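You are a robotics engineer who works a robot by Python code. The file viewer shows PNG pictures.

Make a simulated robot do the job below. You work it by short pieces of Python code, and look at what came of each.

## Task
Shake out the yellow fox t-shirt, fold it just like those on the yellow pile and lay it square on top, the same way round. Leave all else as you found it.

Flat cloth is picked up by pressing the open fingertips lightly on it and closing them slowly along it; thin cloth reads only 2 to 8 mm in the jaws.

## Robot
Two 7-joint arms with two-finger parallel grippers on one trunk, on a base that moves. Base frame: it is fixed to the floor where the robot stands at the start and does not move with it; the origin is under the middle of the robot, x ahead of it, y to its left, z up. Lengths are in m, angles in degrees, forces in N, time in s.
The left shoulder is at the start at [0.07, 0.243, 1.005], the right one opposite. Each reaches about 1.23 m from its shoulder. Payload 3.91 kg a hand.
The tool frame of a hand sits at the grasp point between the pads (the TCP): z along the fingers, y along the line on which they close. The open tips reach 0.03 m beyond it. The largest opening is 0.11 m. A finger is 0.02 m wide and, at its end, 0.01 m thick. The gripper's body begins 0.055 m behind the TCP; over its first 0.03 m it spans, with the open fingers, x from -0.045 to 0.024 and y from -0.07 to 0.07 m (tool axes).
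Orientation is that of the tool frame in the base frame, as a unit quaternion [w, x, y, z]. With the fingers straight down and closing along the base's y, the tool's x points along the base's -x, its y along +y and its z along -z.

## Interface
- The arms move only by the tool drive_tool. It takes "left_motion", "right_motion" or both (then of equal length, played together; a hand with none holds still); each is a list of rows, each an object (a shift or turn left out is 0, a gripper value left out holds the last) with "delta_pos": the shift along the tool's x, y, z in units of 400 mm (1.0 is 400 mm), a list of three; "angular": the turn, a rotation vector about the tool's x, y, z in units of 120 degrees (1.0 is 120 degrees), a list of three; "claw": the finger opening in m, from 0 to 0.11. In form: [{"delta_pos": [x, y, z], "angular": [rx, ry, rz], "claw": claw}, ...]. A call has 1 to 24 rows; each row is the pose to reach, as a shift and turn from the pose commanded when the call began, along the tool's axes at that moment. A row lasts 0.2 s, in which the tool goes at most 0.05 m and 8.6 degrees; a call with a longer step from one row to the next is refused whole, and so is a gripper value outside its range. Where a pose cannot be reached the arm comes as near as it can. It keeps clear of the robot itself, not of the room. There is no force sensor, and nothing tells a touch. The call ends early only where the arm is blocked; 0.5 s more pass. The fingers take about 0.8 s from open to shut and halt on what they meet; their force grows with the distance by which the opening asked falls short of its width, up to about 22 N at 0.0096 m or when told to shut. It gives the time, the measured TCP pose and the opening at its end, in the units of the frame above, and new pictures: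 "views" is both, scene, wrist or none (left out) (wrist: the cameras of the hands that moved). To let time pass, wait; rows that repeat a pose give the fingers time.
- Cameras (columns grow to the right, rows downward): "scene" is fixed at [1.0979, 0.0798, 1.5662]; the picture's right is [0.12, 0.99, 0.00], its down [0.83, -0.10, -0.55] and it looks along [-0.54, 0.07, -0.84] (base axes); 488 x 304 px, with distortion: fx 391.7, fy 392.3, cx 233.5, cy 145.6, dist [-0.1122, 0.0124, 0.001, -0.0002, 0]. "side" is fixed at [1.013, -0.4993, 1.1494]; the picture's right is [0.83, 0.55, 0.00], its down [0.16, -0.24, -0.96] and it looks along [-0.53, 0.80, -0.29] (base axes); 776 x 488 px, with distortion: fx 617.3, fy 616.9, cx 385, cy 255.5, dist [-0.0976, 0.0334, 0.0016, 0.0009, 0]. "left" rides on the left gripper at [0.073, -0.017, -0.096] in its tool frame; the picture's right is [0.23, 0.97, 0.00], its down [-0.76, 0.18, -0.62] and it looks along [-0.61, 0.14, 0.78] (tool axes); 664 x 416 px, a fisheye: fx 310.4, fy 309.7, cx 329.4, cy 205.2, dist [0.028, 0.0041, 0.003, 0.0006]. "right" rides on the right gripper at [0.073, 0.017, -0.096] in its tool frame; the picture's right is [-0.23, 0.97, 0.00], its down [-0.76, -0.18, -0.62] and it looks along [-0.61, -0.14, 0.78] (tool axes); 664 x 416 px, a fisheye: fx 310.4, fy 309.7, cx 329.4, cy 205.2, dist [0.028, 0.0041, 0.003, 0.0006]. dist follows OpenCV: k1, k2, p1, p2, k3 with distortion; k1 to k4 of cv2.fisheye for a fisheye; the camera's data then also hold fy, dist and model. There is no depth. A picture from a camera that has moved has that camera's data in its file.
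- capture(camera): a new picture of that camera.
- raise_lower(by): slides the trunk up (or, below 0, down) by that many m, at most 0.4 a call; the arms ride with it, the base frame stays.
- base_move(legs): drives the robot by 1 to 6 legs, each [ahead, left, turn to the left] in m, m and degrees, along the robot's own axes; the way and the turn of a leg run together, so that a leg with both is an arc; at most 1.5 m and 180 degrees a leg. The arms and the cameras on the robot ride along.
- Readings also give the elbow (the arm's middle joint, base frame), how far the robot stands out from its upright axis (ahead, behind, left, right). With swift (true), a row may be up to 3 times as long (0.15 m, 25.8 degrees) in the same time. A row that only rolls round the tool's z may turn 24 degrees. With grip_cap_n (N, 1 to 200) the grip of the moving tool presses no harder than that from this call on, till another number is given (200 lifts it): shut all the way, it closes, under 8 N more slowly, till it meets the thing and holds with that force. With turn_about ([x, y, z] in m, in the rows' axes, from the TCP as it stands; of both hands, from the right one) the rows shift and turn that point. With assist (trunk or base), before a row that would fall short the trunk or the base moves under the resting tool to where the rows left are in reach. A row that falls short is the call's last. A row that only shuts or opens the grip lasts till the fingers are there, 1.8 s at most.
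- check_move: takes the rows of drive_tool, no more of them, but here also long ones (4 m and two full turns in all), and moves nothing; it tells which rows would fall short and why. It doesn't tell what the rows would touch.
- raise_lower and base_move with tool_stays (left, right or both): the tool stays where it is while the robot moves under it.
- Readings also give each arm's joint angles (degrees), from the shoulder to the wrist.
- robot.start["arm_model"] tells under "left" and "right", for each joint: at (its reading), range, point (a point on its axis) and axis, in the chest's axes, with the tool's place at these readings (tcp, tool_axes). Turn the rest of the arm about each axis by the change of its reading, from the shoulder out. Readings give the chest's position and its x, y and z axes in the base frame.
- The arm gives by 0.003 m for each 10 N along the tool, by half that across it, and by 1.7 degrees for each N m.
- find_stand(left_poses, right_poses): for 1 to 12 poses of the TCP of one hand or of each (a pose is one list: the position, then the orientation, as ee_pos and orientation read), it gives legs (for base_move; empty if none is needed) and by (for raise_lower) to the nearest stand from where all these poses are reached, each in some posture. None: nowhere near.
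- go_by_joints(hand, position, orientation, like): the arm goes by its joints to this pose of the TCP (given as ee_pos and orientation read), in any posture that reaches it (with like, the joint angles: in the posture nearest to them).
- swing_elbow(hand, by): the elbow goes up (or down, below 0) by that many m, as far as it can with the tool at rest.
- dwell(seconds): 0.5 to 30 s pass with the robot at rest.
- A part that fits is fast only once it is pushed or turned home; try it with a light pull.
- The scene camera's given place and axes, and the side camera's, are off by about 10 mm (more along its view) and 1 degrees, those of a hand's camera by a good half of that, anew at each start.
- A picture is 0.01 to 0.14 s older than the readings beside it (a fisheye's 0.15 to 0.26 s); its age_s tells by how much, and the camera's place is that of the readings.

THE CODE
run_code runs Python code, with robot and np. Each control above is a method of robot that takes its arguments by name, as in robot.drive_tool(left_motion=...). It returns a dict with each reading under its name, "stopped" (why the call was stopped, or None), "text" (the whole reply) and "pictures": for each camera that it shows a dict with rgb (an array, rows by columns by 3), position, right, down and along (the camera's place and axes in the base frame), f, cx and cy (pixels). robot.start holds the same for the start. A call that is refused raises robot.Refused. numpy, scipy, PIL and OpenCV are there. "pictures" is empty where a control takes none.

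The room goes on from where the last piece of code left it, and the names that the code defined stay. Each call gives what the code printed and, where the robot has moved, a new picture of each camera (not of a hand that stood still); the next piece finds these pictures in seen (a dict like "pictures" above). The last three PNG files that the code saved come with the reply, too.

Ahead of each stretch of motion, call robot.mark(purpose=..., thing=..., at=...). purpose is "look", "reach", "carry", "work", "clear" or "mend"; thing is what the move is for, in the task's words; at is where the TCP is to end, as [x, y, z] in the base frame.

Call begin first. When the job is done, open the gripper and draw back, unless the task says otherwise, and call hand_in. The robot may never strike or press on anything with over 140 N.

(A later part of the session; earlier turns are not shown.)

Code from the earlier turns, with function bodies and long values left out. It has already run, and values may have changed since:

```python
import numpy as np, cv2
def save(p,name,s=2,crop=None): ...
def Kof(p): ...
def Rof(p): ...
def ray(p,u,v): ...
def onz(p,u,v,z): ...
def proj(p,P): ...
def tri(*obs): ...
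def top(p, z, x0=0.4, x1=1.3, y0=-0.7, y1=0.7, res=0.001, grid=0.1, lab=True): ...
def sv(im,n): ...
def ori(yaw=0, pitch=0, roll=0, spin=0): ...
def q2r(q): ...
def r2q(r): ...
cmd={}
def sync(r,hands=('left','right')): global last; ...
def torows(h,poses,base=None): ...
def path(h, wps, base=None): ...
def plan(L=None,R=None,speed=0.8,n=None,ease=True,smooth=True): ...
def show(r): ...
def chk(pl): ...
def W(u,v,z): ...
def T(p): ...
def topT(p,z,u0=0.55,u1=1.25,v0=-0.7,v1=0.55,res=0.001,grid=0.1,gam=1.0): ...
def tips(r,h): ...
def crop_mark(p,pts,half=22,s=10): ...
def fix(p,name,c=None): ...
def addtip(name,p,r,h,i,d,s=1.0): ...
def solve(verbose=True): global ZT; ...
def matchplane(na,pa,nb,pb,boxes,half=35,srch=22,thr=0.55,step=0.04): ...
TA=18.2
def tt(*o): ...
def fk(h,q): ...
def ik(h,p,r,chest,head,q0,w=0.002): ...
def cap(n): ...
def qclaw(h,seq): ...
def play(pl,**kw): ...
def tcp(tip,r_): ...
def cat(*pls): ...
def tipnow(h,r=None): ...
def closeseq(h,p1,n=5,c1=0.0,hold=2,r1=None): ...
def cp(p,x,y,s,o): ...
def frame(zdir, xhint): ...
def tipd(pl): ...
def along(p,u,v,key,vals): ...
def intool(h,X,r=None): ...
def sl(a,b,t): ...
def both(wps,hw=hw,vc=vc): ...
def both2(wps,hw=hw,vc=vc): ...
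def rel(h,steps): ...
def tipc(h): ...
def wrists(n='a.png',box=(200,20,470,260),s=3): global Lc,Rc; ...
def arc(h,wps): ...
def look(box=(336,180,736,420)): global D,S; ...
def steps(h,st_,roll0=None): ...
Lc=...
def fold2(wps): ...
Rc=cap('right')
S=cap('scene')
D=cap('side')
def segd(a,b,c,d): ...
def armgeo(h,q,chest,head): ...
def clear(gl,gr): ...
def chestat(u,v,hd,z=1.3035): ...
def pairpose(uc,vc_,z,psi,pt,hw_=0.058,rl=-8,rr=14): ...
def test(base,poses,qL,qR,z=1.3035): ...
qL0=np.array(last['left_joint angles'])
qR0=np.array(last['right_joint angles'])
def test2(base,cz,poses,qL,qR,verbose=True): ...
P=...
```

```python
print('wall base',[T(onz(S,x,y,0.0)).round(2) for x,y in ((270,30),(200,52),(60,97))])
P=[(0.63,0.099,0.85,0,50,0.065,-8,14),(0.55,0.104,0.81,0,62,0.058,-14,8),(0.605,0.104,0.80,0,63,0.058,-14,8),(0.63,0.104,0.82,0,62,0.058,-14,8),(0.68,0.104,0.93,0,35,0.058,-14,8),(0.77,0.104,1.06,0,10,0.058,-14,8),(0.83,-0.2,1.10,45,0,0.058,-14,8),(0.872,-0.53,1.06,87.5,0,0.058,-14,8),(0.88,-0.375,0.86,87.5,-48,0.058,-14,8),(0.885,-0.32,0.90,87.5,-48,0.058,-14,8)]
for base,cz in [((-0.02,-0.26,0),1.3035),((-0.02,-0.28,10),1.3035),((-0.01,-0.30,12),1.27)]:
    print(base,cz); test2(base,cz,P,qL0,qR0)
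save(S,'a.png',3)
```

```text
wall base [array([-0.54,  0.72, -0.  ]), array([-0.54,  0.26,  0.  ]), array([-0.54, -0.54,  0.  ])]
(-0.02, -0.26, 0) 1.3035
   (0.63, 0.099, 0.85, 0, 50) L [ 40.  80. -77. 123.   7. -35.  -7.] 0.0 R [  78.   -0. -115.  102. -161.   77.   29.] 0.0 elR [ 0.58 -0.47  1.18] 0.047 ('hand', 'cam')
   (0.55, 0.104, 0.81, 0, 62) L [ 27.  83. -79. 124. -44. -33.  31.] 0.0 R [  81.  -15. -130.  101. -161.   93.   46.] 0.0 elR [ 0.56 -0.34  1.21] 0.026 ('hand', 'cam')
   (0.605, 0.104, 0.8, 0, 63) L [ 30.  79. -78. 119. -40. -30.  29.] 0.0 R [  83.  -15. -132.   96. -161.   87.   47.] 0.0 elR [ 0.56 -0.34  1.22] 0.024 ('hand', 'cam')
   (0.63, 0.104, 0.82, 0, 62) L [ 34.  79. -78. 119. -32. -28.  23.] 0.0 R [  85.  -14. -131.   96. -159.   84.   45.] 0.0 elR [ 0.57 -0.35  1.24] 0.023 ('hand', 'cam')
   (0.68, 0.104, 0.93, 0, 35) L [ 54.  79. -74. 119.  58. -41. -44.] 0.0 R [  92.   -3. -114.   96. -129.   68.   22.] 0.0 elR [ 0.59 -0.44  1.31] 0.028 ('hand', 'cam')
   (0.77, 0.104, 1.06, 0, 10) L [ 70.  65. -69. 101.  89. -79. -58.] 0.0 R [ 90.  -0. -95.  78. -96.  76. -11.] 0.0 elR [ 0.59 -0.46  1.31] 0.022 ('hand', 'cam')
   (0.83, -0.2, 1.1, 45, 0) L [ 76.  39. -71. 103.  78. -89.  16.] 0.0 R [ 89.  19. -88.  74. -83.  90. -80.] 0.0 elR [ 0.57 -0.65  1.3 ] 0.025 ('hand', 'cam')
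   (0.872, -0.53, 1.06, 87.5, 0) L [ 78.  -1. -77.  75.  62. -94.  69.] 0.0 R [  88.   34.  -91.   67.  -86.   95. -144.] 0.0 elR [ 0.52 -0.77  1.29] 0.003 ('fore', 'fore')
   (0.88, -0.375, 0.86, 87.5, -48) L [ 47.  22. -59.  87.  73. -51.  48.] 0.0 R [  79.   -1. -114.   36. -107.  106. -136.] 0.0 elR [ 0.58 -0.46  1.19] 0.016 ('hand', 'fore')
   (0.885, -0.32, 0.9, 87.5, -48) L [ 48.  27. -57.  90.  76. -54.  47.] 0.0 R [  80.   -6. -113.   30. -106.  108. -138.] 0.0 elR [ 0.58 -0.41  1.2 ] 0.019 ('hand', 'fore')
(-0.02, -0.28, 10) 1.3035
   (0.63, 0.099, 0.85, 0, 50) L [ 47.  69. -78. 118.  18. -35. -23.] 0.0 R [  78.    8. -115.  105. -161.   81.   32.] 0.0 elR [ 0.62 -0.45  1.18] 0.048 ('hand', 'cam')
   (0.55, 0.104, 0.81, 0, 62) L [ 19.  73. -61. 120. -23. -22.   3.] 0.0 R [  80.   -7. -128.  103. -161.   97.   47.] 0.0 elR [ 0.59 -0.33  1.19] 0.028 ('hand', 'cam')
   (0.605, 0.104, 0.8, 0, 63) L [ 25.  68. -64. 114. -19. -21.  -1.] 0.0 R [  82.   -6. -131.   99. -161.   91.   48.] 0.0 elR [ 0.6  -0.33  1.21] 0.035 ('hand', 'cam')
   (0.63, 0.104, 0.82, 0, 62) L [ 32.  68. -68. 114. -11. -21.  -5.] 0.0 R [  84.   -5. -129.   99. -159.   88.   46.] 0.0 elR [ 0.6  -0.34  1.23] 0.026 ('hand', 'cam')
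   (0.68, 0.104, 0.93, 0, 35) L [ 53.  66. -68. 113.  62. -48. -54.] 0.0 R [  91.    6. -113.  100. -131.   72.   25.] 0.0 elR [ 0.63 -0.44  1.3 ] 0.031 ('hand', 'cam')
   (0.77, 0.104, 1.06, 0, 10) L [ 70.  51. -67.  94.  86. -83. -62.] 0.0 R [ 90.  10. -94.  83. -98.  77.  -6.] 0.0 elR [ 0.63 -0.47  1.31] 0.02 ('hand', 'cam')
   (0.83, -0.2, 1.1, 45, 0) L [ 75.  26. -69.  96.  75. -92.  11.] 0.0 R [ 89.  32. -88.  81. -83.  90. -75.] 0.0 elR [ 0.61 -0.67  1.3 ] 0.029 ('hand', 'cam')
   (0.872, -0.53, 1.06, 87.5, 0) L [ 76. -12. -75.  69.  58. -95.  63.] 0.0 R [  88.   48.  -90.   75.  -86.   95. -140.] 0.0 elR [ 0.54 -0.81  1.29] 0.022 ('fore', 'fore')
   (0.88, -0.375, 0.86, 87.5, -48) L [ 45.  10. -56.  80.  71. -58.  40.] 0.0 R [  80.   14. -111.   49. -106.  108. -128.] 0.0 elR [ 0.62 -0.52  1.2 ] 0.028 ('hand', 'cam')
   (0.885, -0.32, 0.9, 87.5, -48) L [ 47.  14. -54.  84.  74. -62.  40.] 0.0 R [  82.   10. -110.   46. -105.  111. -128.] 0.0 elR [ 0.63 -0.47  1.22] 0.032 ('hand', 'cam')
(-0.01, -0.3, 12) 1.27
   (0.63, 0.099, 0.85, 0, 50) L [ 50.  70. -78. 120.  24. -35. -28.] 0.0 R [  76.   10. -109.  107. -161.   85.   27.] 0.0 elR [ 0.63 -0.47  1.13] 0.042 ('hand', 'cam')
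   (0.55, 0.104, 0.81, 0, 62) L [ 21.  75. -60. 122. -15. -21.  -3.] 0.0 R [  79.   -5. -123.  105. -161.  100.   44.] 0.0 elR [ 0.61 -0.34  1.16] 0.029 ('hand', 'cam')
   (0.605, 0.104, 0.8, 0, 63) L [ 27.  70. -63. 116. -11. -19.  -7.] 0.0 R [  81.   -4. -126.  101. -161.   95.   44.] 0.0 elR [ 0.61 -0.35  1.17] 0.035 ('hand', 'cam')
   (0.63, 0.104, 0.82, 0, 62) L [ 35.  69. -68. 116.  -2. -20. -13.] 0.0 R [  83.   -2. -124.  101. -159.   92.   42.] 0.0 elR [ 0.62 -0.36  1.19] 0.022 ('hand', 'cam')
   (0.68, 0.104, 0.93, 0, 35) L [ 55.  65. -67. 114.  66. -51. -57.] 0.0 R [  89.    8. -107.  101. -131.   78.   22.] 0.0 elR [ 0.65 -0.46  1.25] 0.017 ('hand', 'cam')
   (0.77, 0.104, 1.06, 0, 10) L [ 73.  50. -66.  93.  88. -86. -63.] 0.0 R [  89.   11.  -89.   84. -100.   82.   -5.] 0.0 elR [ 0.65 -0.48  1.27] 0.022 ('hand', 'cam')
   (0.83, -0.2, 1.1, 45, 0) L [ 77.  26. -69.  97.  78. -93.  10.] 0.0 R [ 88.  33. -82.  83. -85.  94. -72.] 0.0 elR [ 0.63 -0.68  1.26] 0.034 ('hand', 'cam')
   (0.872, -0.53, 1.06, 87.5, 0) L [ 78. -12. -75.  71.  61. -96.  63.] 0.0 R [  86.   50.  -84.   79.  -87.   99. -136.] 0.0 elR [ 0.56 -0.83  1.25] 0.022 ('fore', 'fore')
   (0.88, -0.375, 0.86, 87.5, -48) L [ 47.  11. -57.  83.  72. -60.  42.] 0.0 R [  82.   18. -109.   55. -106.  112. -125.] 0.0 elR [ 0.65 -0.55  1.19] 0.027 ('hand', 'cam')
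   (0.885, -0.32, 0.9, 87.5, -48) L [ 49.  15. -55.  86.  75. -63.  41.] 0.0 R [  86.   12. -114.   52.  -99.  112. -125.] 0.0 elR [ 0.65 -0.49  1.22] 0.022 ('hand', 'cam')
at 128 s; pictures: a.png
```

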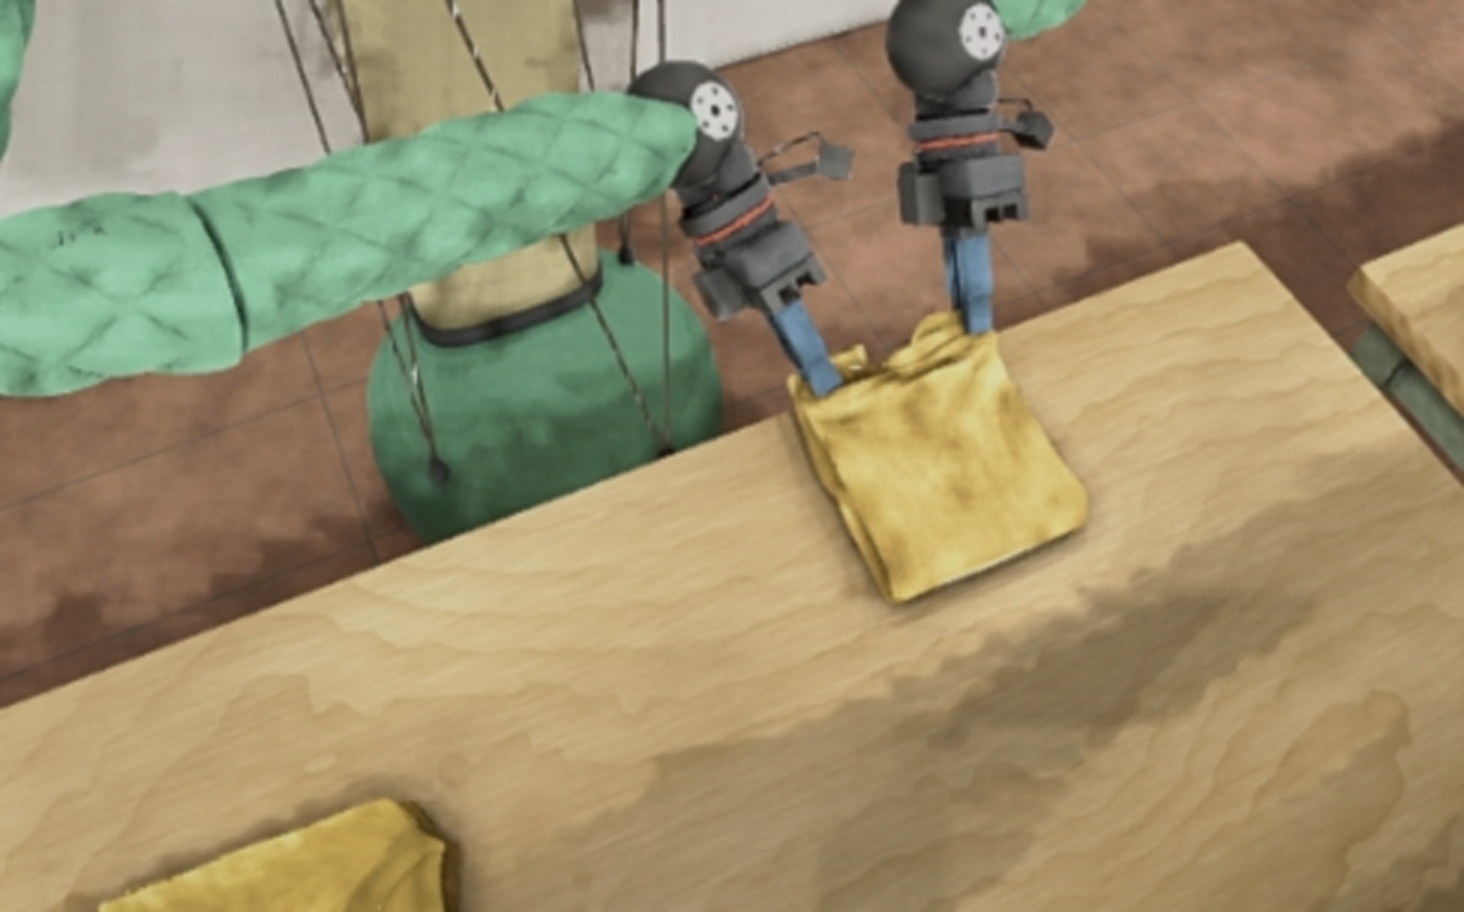

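```python
robot.mark(purpose='work',thing='fold the t-shirt in half, hem to shoulders',at=list(map(float,cmd['left']['p'])))
r=robot.base_move(legs=[[-0.07,-0.226,10]],tool_stays='both')
print(r['text']); sync(r)
print(tipnow('left'),tipnow('right'),T(np.array(r['chest position'])))
look(box=(336,130,736,400))
```

```text
time: 133.5
left_ee_pos: [0.5362, 0.3458, 0.8834]
left_orientation: [0.262, 0.565, 0.741, 0.249]
left_opening: 0.0042
left_joint angles: [51.9, 69.1, -78.4, 119.1, 35.0, -41.3, -33.8]
left_elbow: [-0.0479, 0.4852, 1.1704]
right_ee_pos: [0.582, 0.2138, 0.8836]
right_orientation: [0.116, 0.507, 0.777, 0.355]
right_opening: 0.0036
right_joint angles: [74.8, 11.4, -105.8, 105.9, -155.2, 79.3, 23.3]
right_elbow: [0.7361, -0.282, 1.155]
trunk travel left (down, up): [-0.749, 0.191]
robot x, y, heading: [0.0726, -0.2823, 27.9]
stands out: [0.736, 0.27, 0.827, 0.385]
chest position: [0.0791, -0.2719, 1.3037]
chest axes: [[0.8819, 0.4713, -0.0088], [-0.4713, 0.8819, -0.0042], [0.0057, 0.0079, 1.0]]
[0.6372 0.1568 0.8612] [0.6391 0.0286 0.862 ] [-0.00978108 -0.28300309  1.3037    ]
at 134 s; pictures: scene, right, left, side, a.png, b.png, c.png
```

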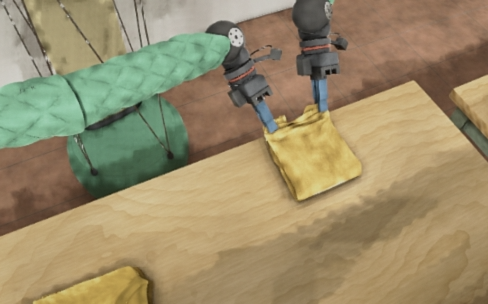

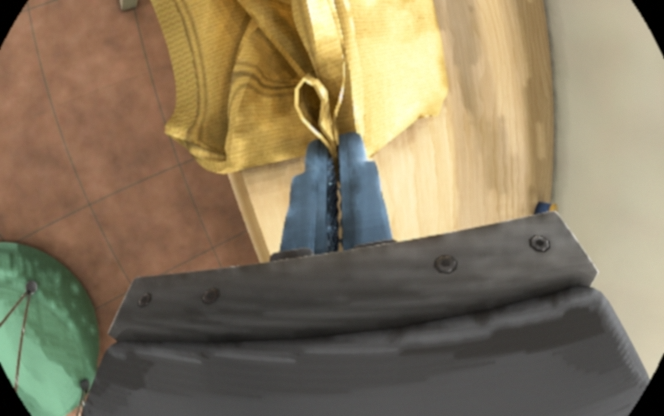

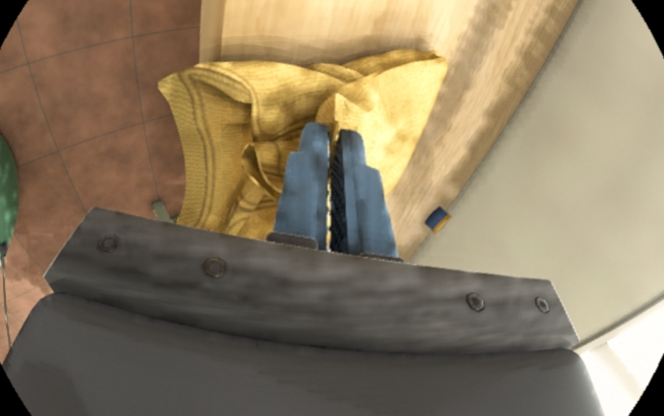

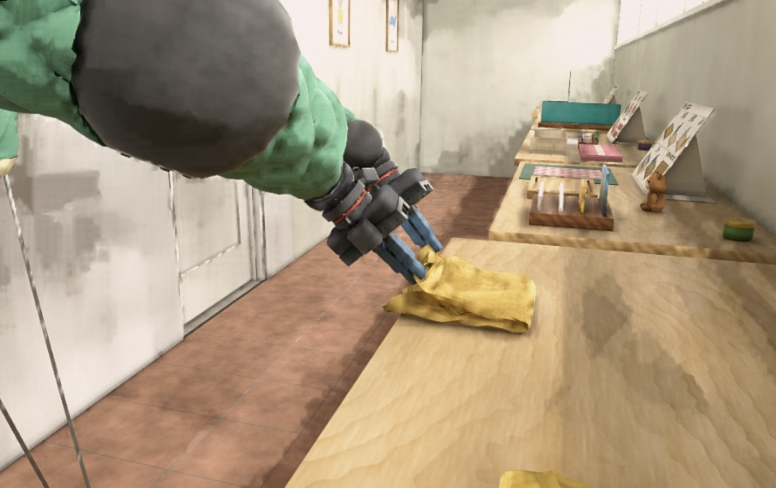

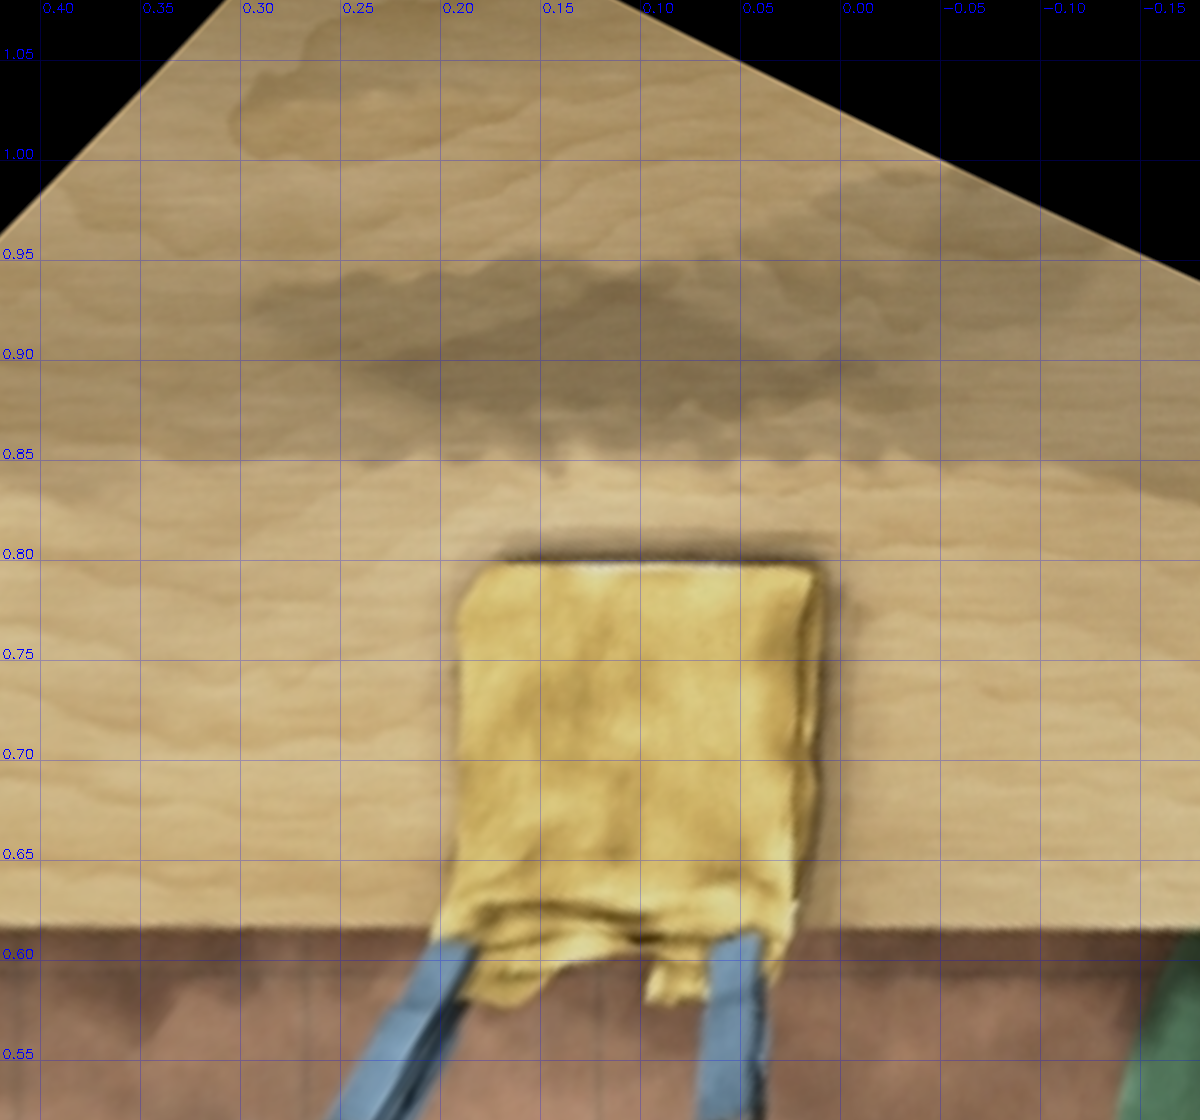

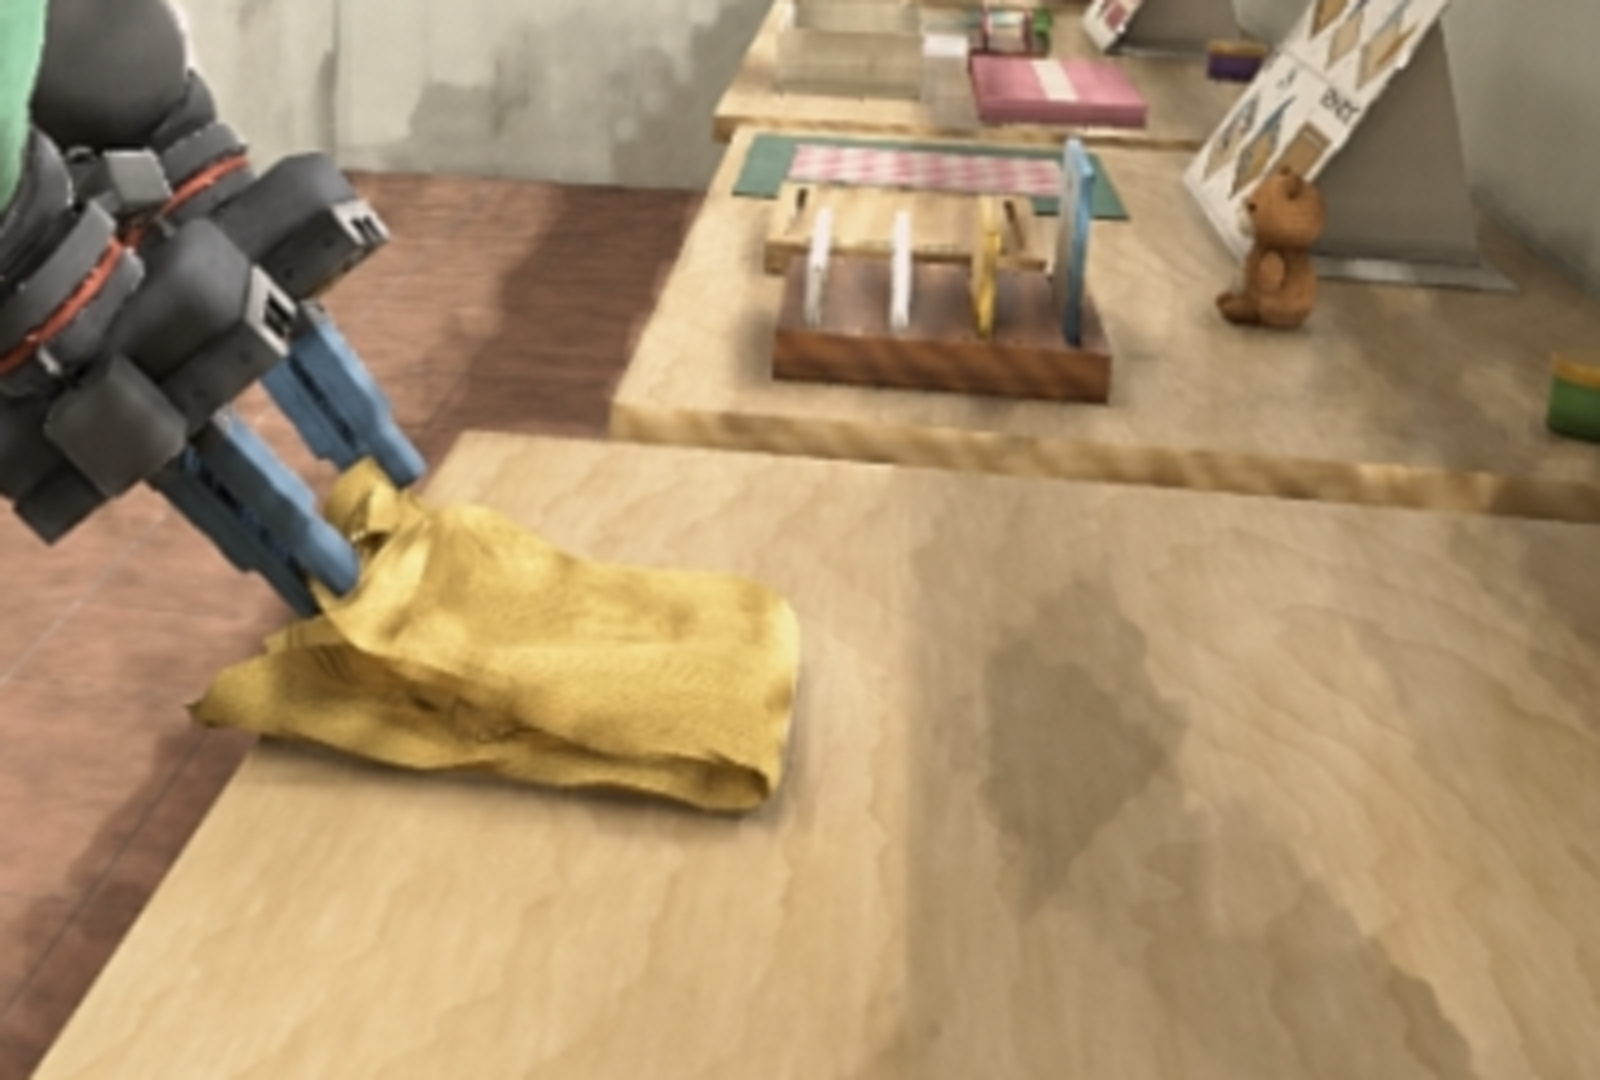

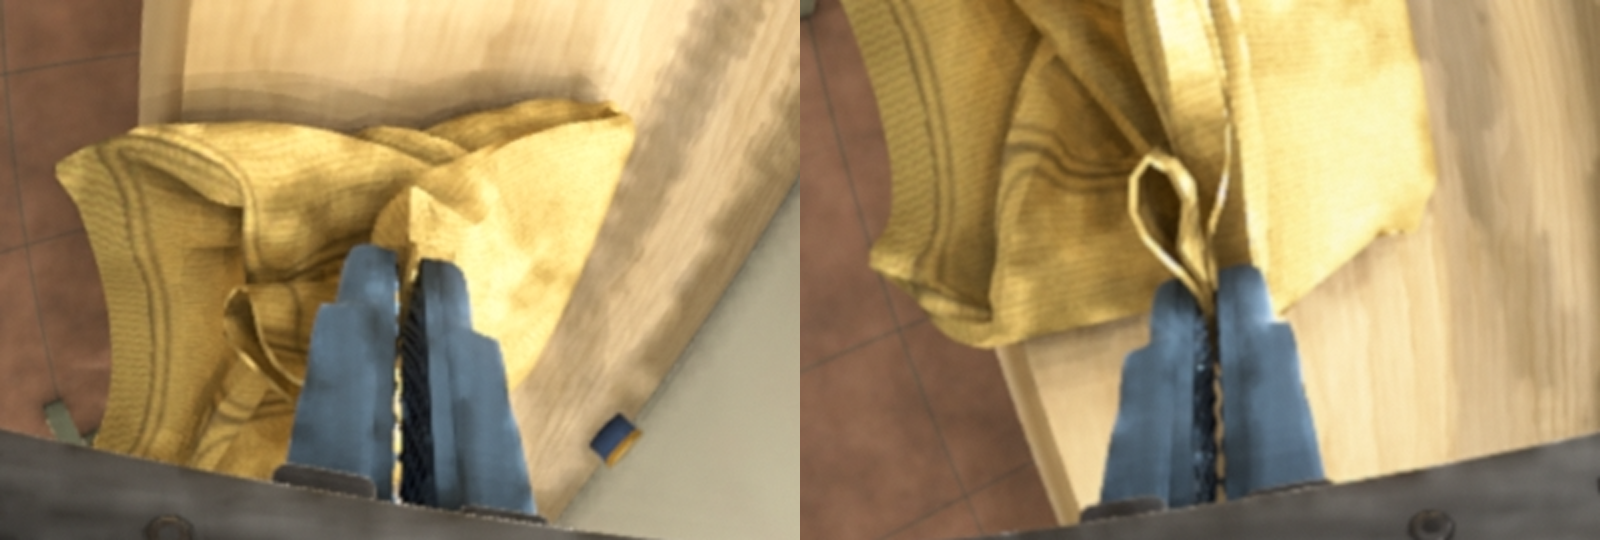

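```python
def fold3(wps):
    L=[];R=[]
    for u,z,pt in wps:
        gl=ori(TA,pt,-10,spin=-90); gr=ori(TA,pt,12,spin=-90)
        L.append((tcp(W(u,0.165,z+0.002),gl),gl,0.0)); R.append((tcp(W(u,0.037,z-0.002),gr),gr,0.0))
    return dict(L=L,R=R)
pl=plan(**fold3([(0.624,0.854,51),(0.616,0.842,58)]),speed=0.55)
c=chk(pl)
if 'every row' in c['text']:
    r=play(pl); look(box=(336,170,636,370))
```

```text
5 rows: every row is in reach
t 135.1 stopped None
  left [0.5087, 0.346, 0.861] [0.346, 0.544, 0.682, 0.347] open 0.0042 q [35.0, 71.3, -68.8, 119.9, 0.4, -29.1, -12.9] elbow [-0.1046, 0.4668, 1.1456]
  right [0.5528, 0.214, 0.8576] [0.209, 0.47, 0.735, 0.442] open 0.0036 q [81.3, 1.9, -121.3, 104.7, -164.0, 88.2, 38.9] elbow [0.7106, -0.2009, 1.2012]
at 135 s; pictures: scene, right, left, side, a.png, b.png, c.png
```

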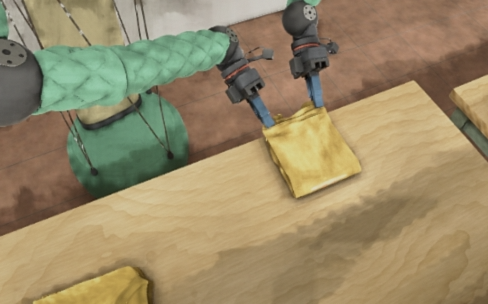

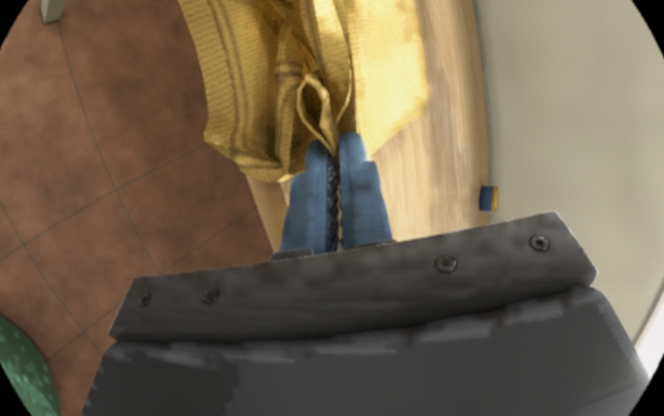

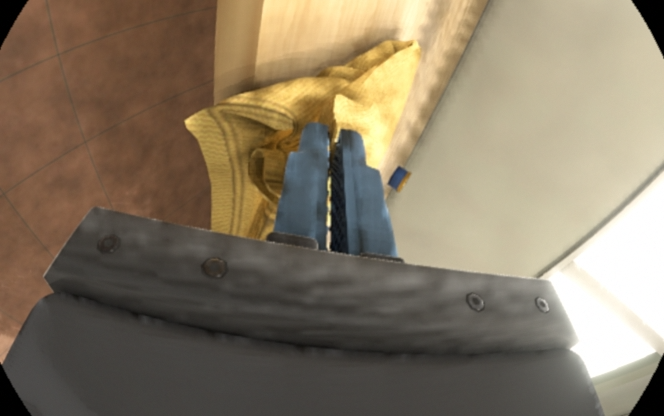

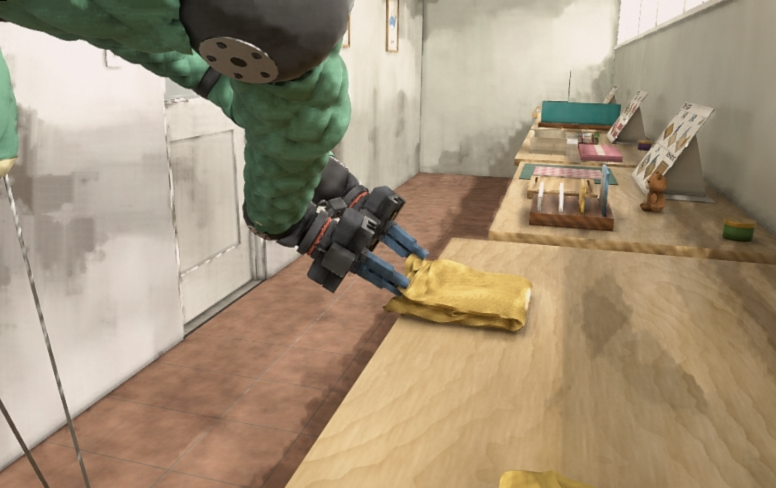

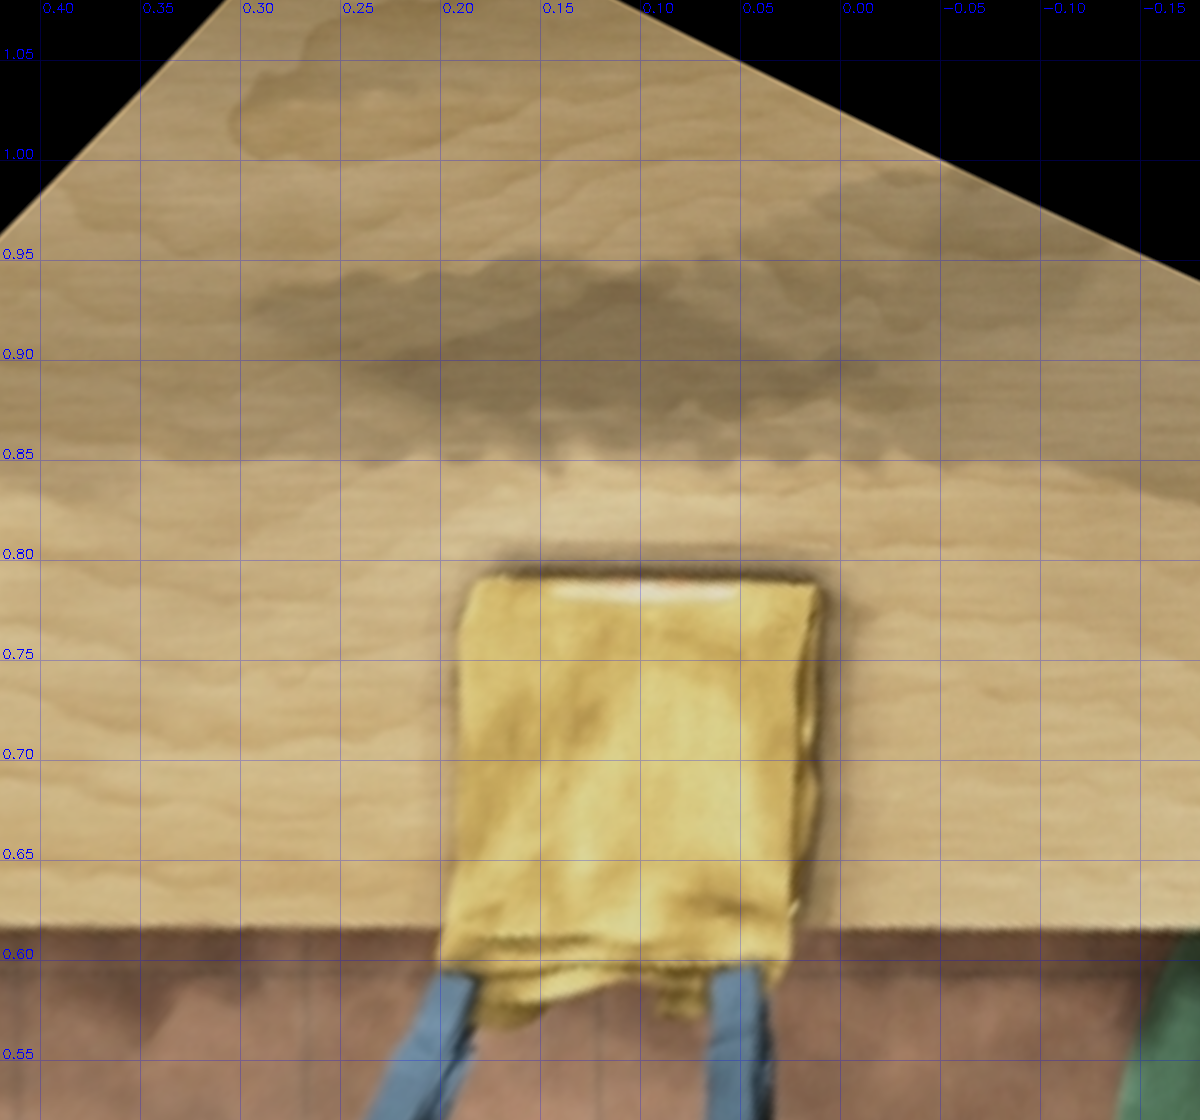

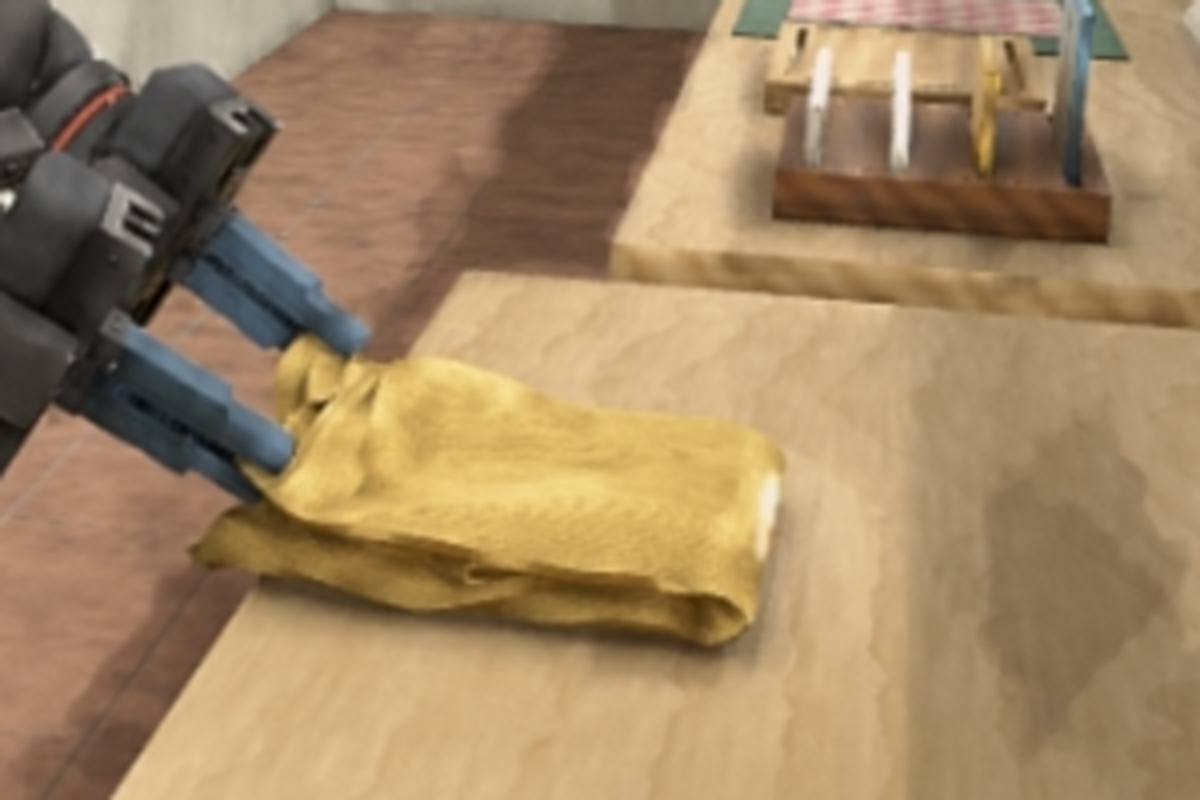

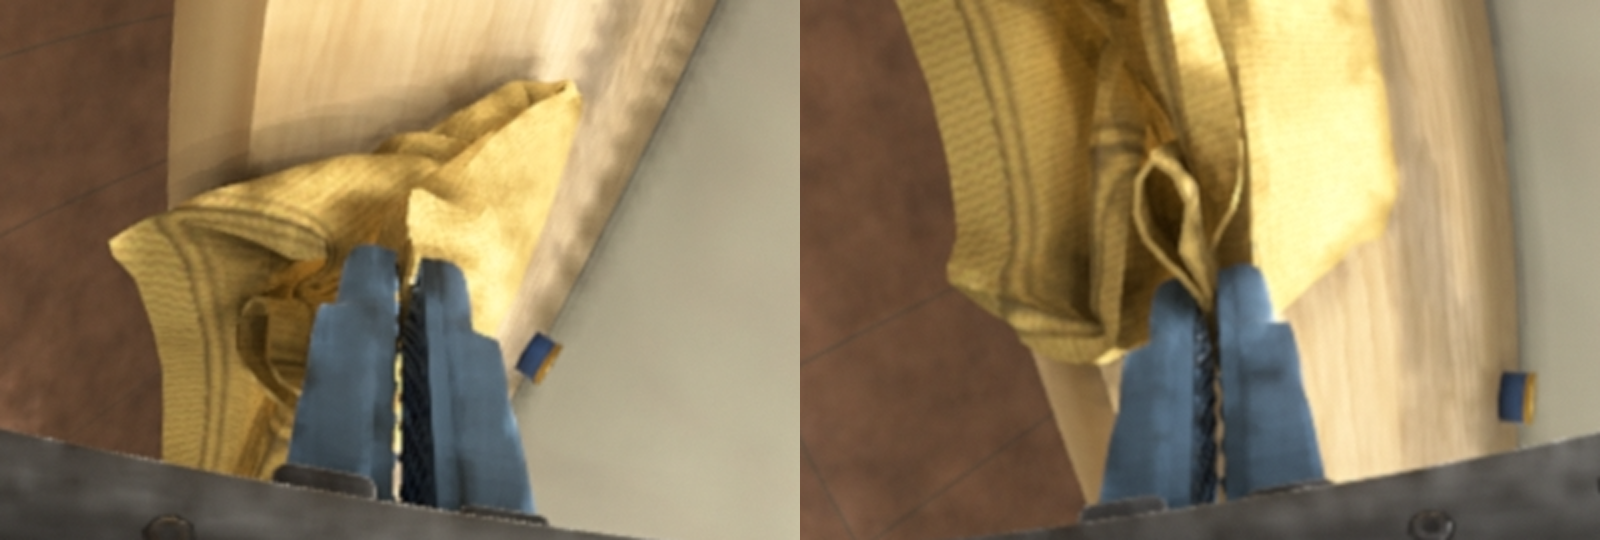

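```python
def jaw(ul,zl,c,pt,v,roll,psi=0):
    g=ori(TA+psi,pt,roll,spin=-90); t=np.radians(pt)
    return (tcp(W(ul+c/2*np.cos(t),v,zl+c/2*np.sin(t)),g),g,c)
robot.mark(purpose='clear',thing='hem of the folded t-shirt',at=list(map(float,jaw(0.545,0.79,0.105,63,0.162,-14)[0])))
op={h:closeseq(h,cmd[h]['p']+0.011*W(np.cos(np.radians(58)),0,np.sin(np.radians(58))),2,c1=0.026,hold=1) for h in ('left','right')}
sv_={h:dict(cmd[h]) for h in cmd}
for h in op: cmd[h]={'p':op[h][-1][0],'r':op[h][-1][1],'c':op[h][-1][2]}
pl2=plan(L=[jaw(0.585,0.844,0.035,59,0.167,-11),jaw(0.553,0.830,0.065,61,0.170,-13),jaw(0.542,0.788,0.105,63,0.176,-14)],
         R=[jaw(0.585,0.841,0.035,59,0.035,11),jaw(0.553,0.828,0.065,61,0.036,9),jaw(0.542,0.788,0.105,63,0.038,8)],speed=0.5)
cmd.update(sv_)
pl=cat(op,pl2); c=chk(pl)
if 'every row' in c['text']:
    r=play(pl); look(box=(296,170,596,370))
```

```text
8 rows: every row is in reach
t 137.9 stopped None
  left [0.456, 0.3429, 0.8472] [0.388, 0.547, 0.649, 0.36] open 0.1055 q [20.9, 75.0, -59.5, 121.0, -21.1, -21.4, 3.3] elbow [-0.1564, 0.4538, 1.149]
  right [0.5024, 0.1998, 0.8477] [0.255, 0.47, 0.71, 0.458] open 0.1051 q [82.8, -5.4, -127.0, 105.3, -161.1, 97.7, 46.4] elbow [0.6768, -0.1438, 1.2133]
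at 138 s; pictures: scene, right, left, side, a.png, b.png, c.png
```

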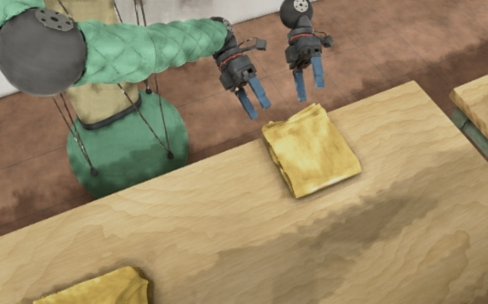

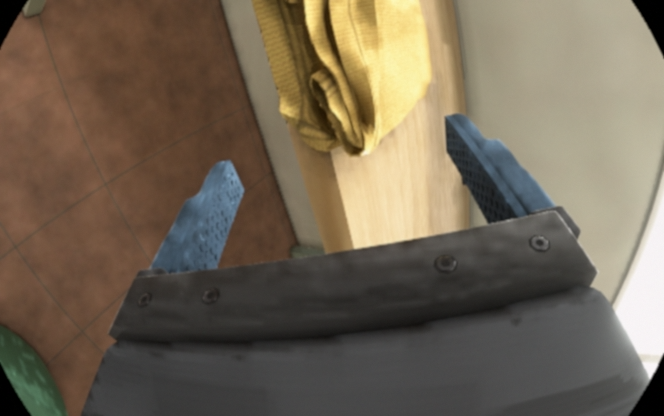

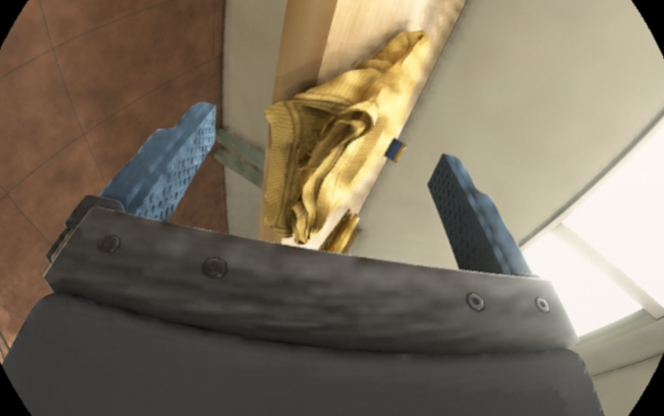

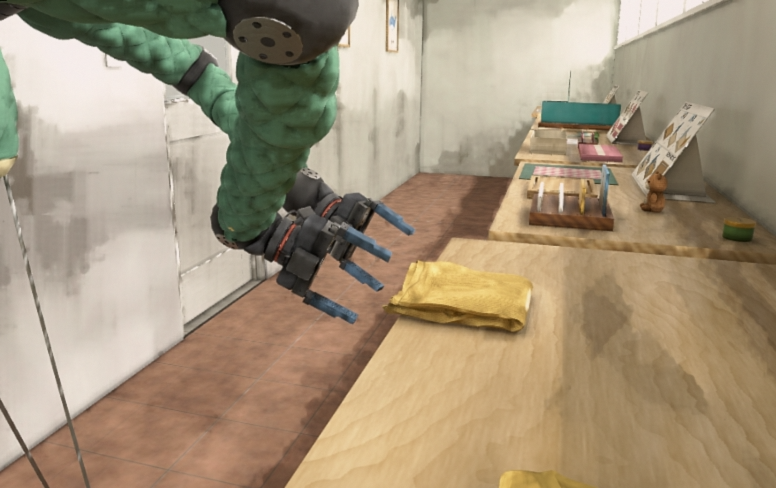

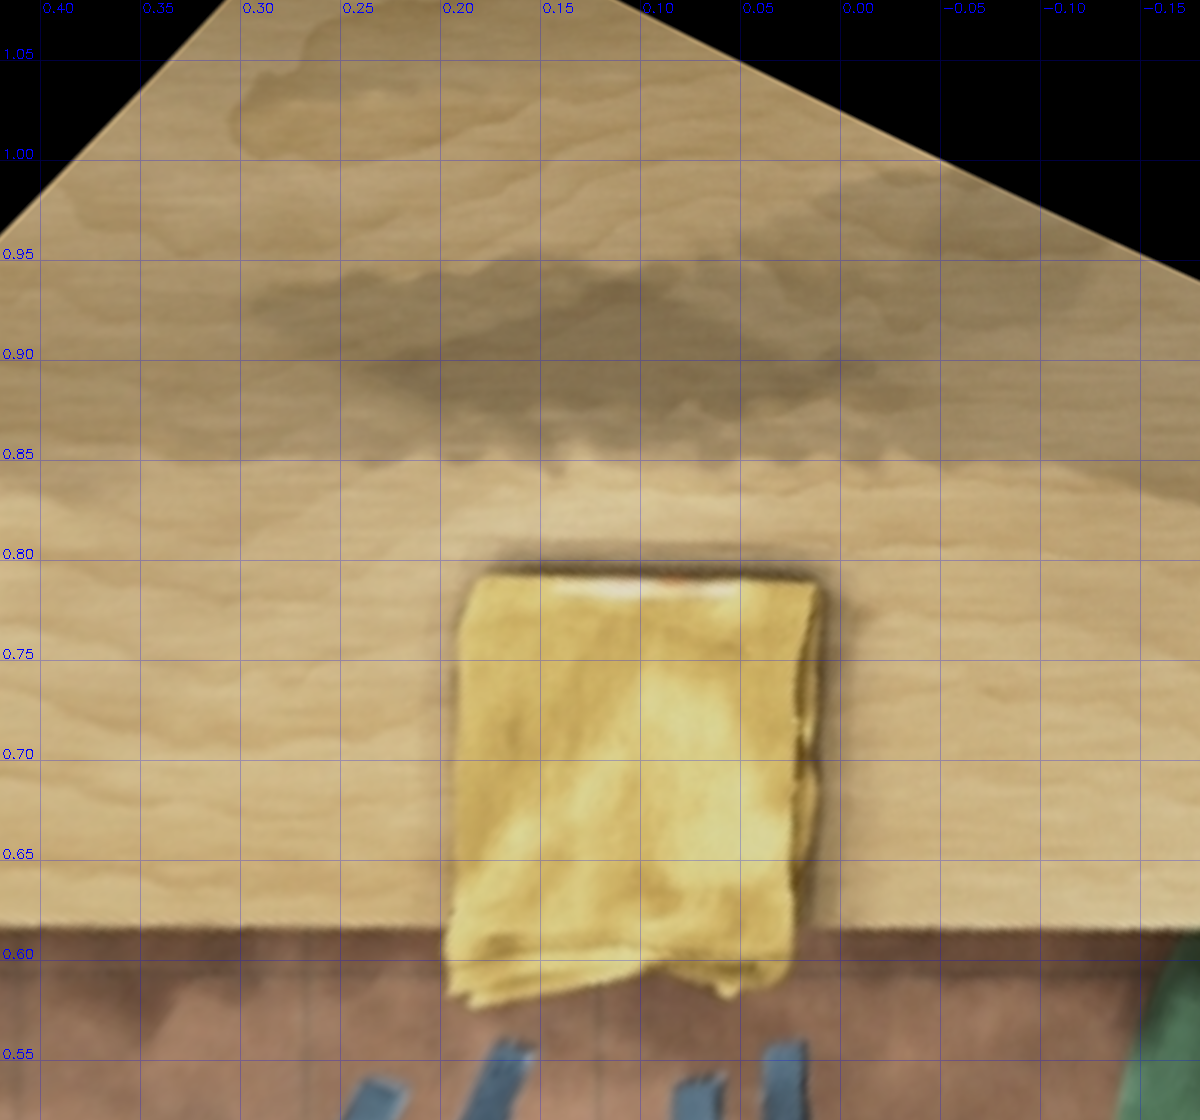

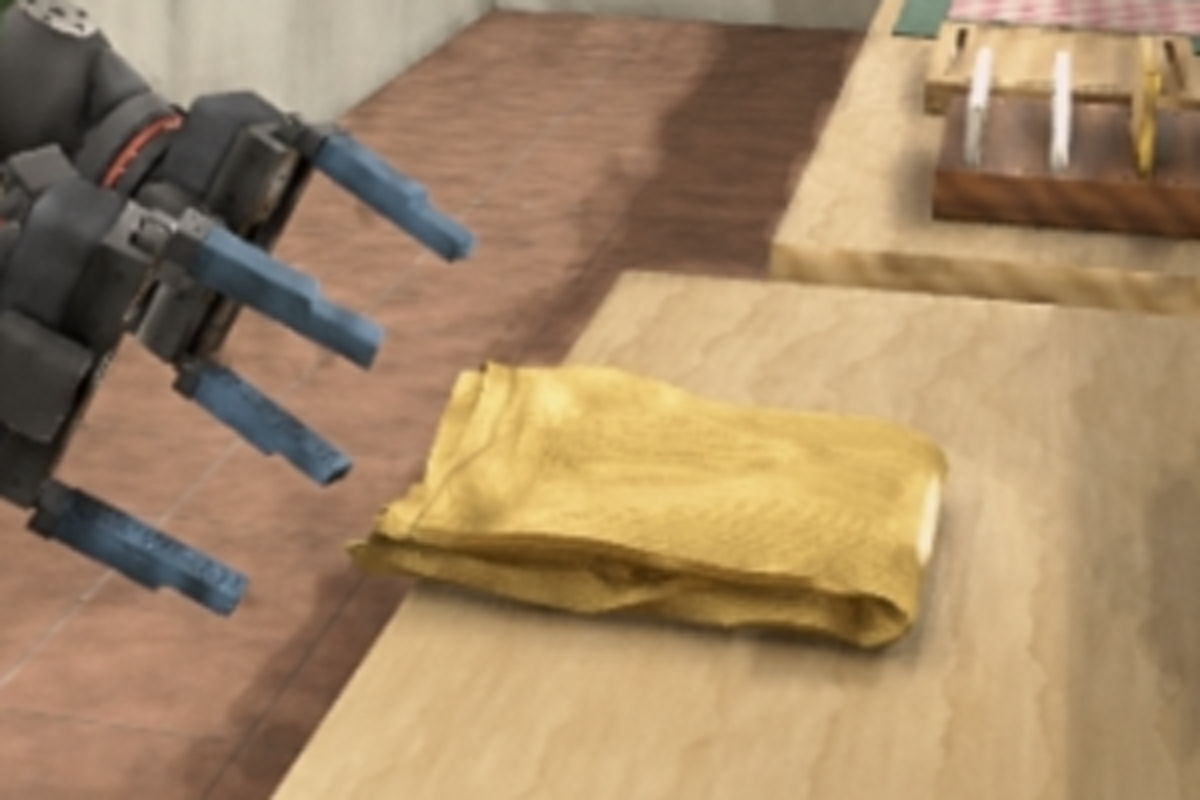

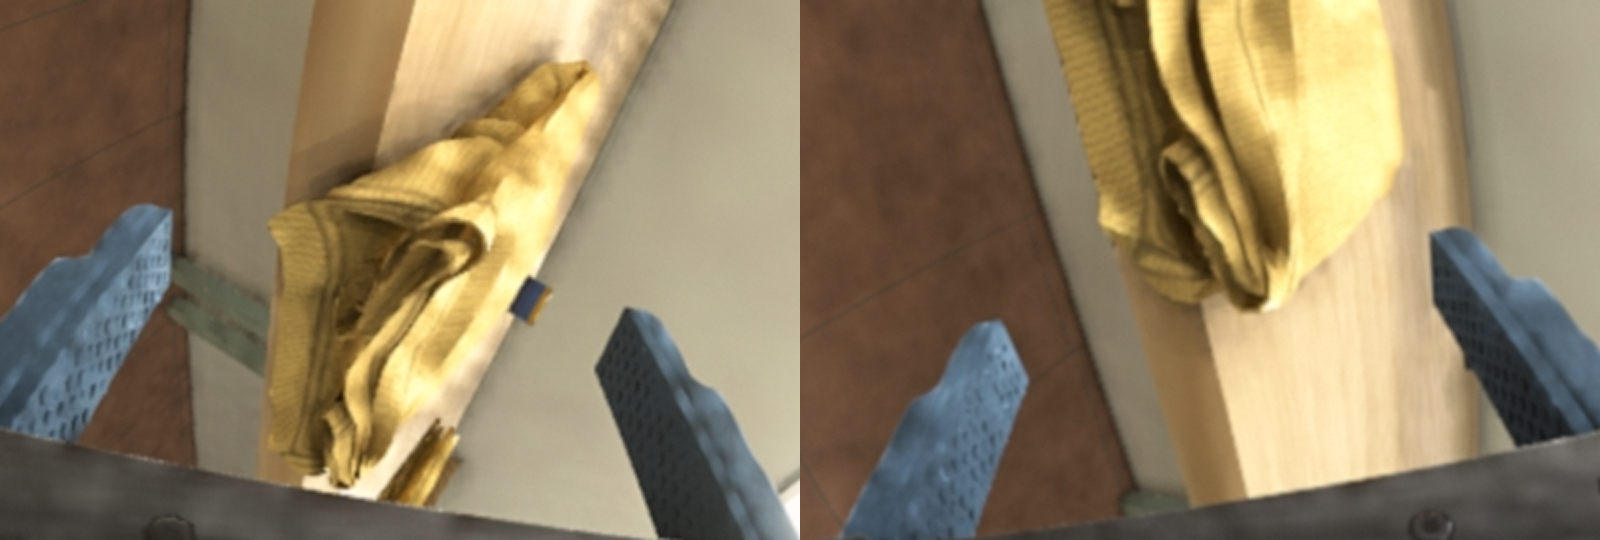

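```python
save(Lc,'a.png',5,(230,10,450,270)); save(Rc,'b.png',6,(230,0,450,180)); save(D,'c.png',10,(370,245,500,335))
```

```text
at 138 s; pictures: a.png, b.png, c.png
```

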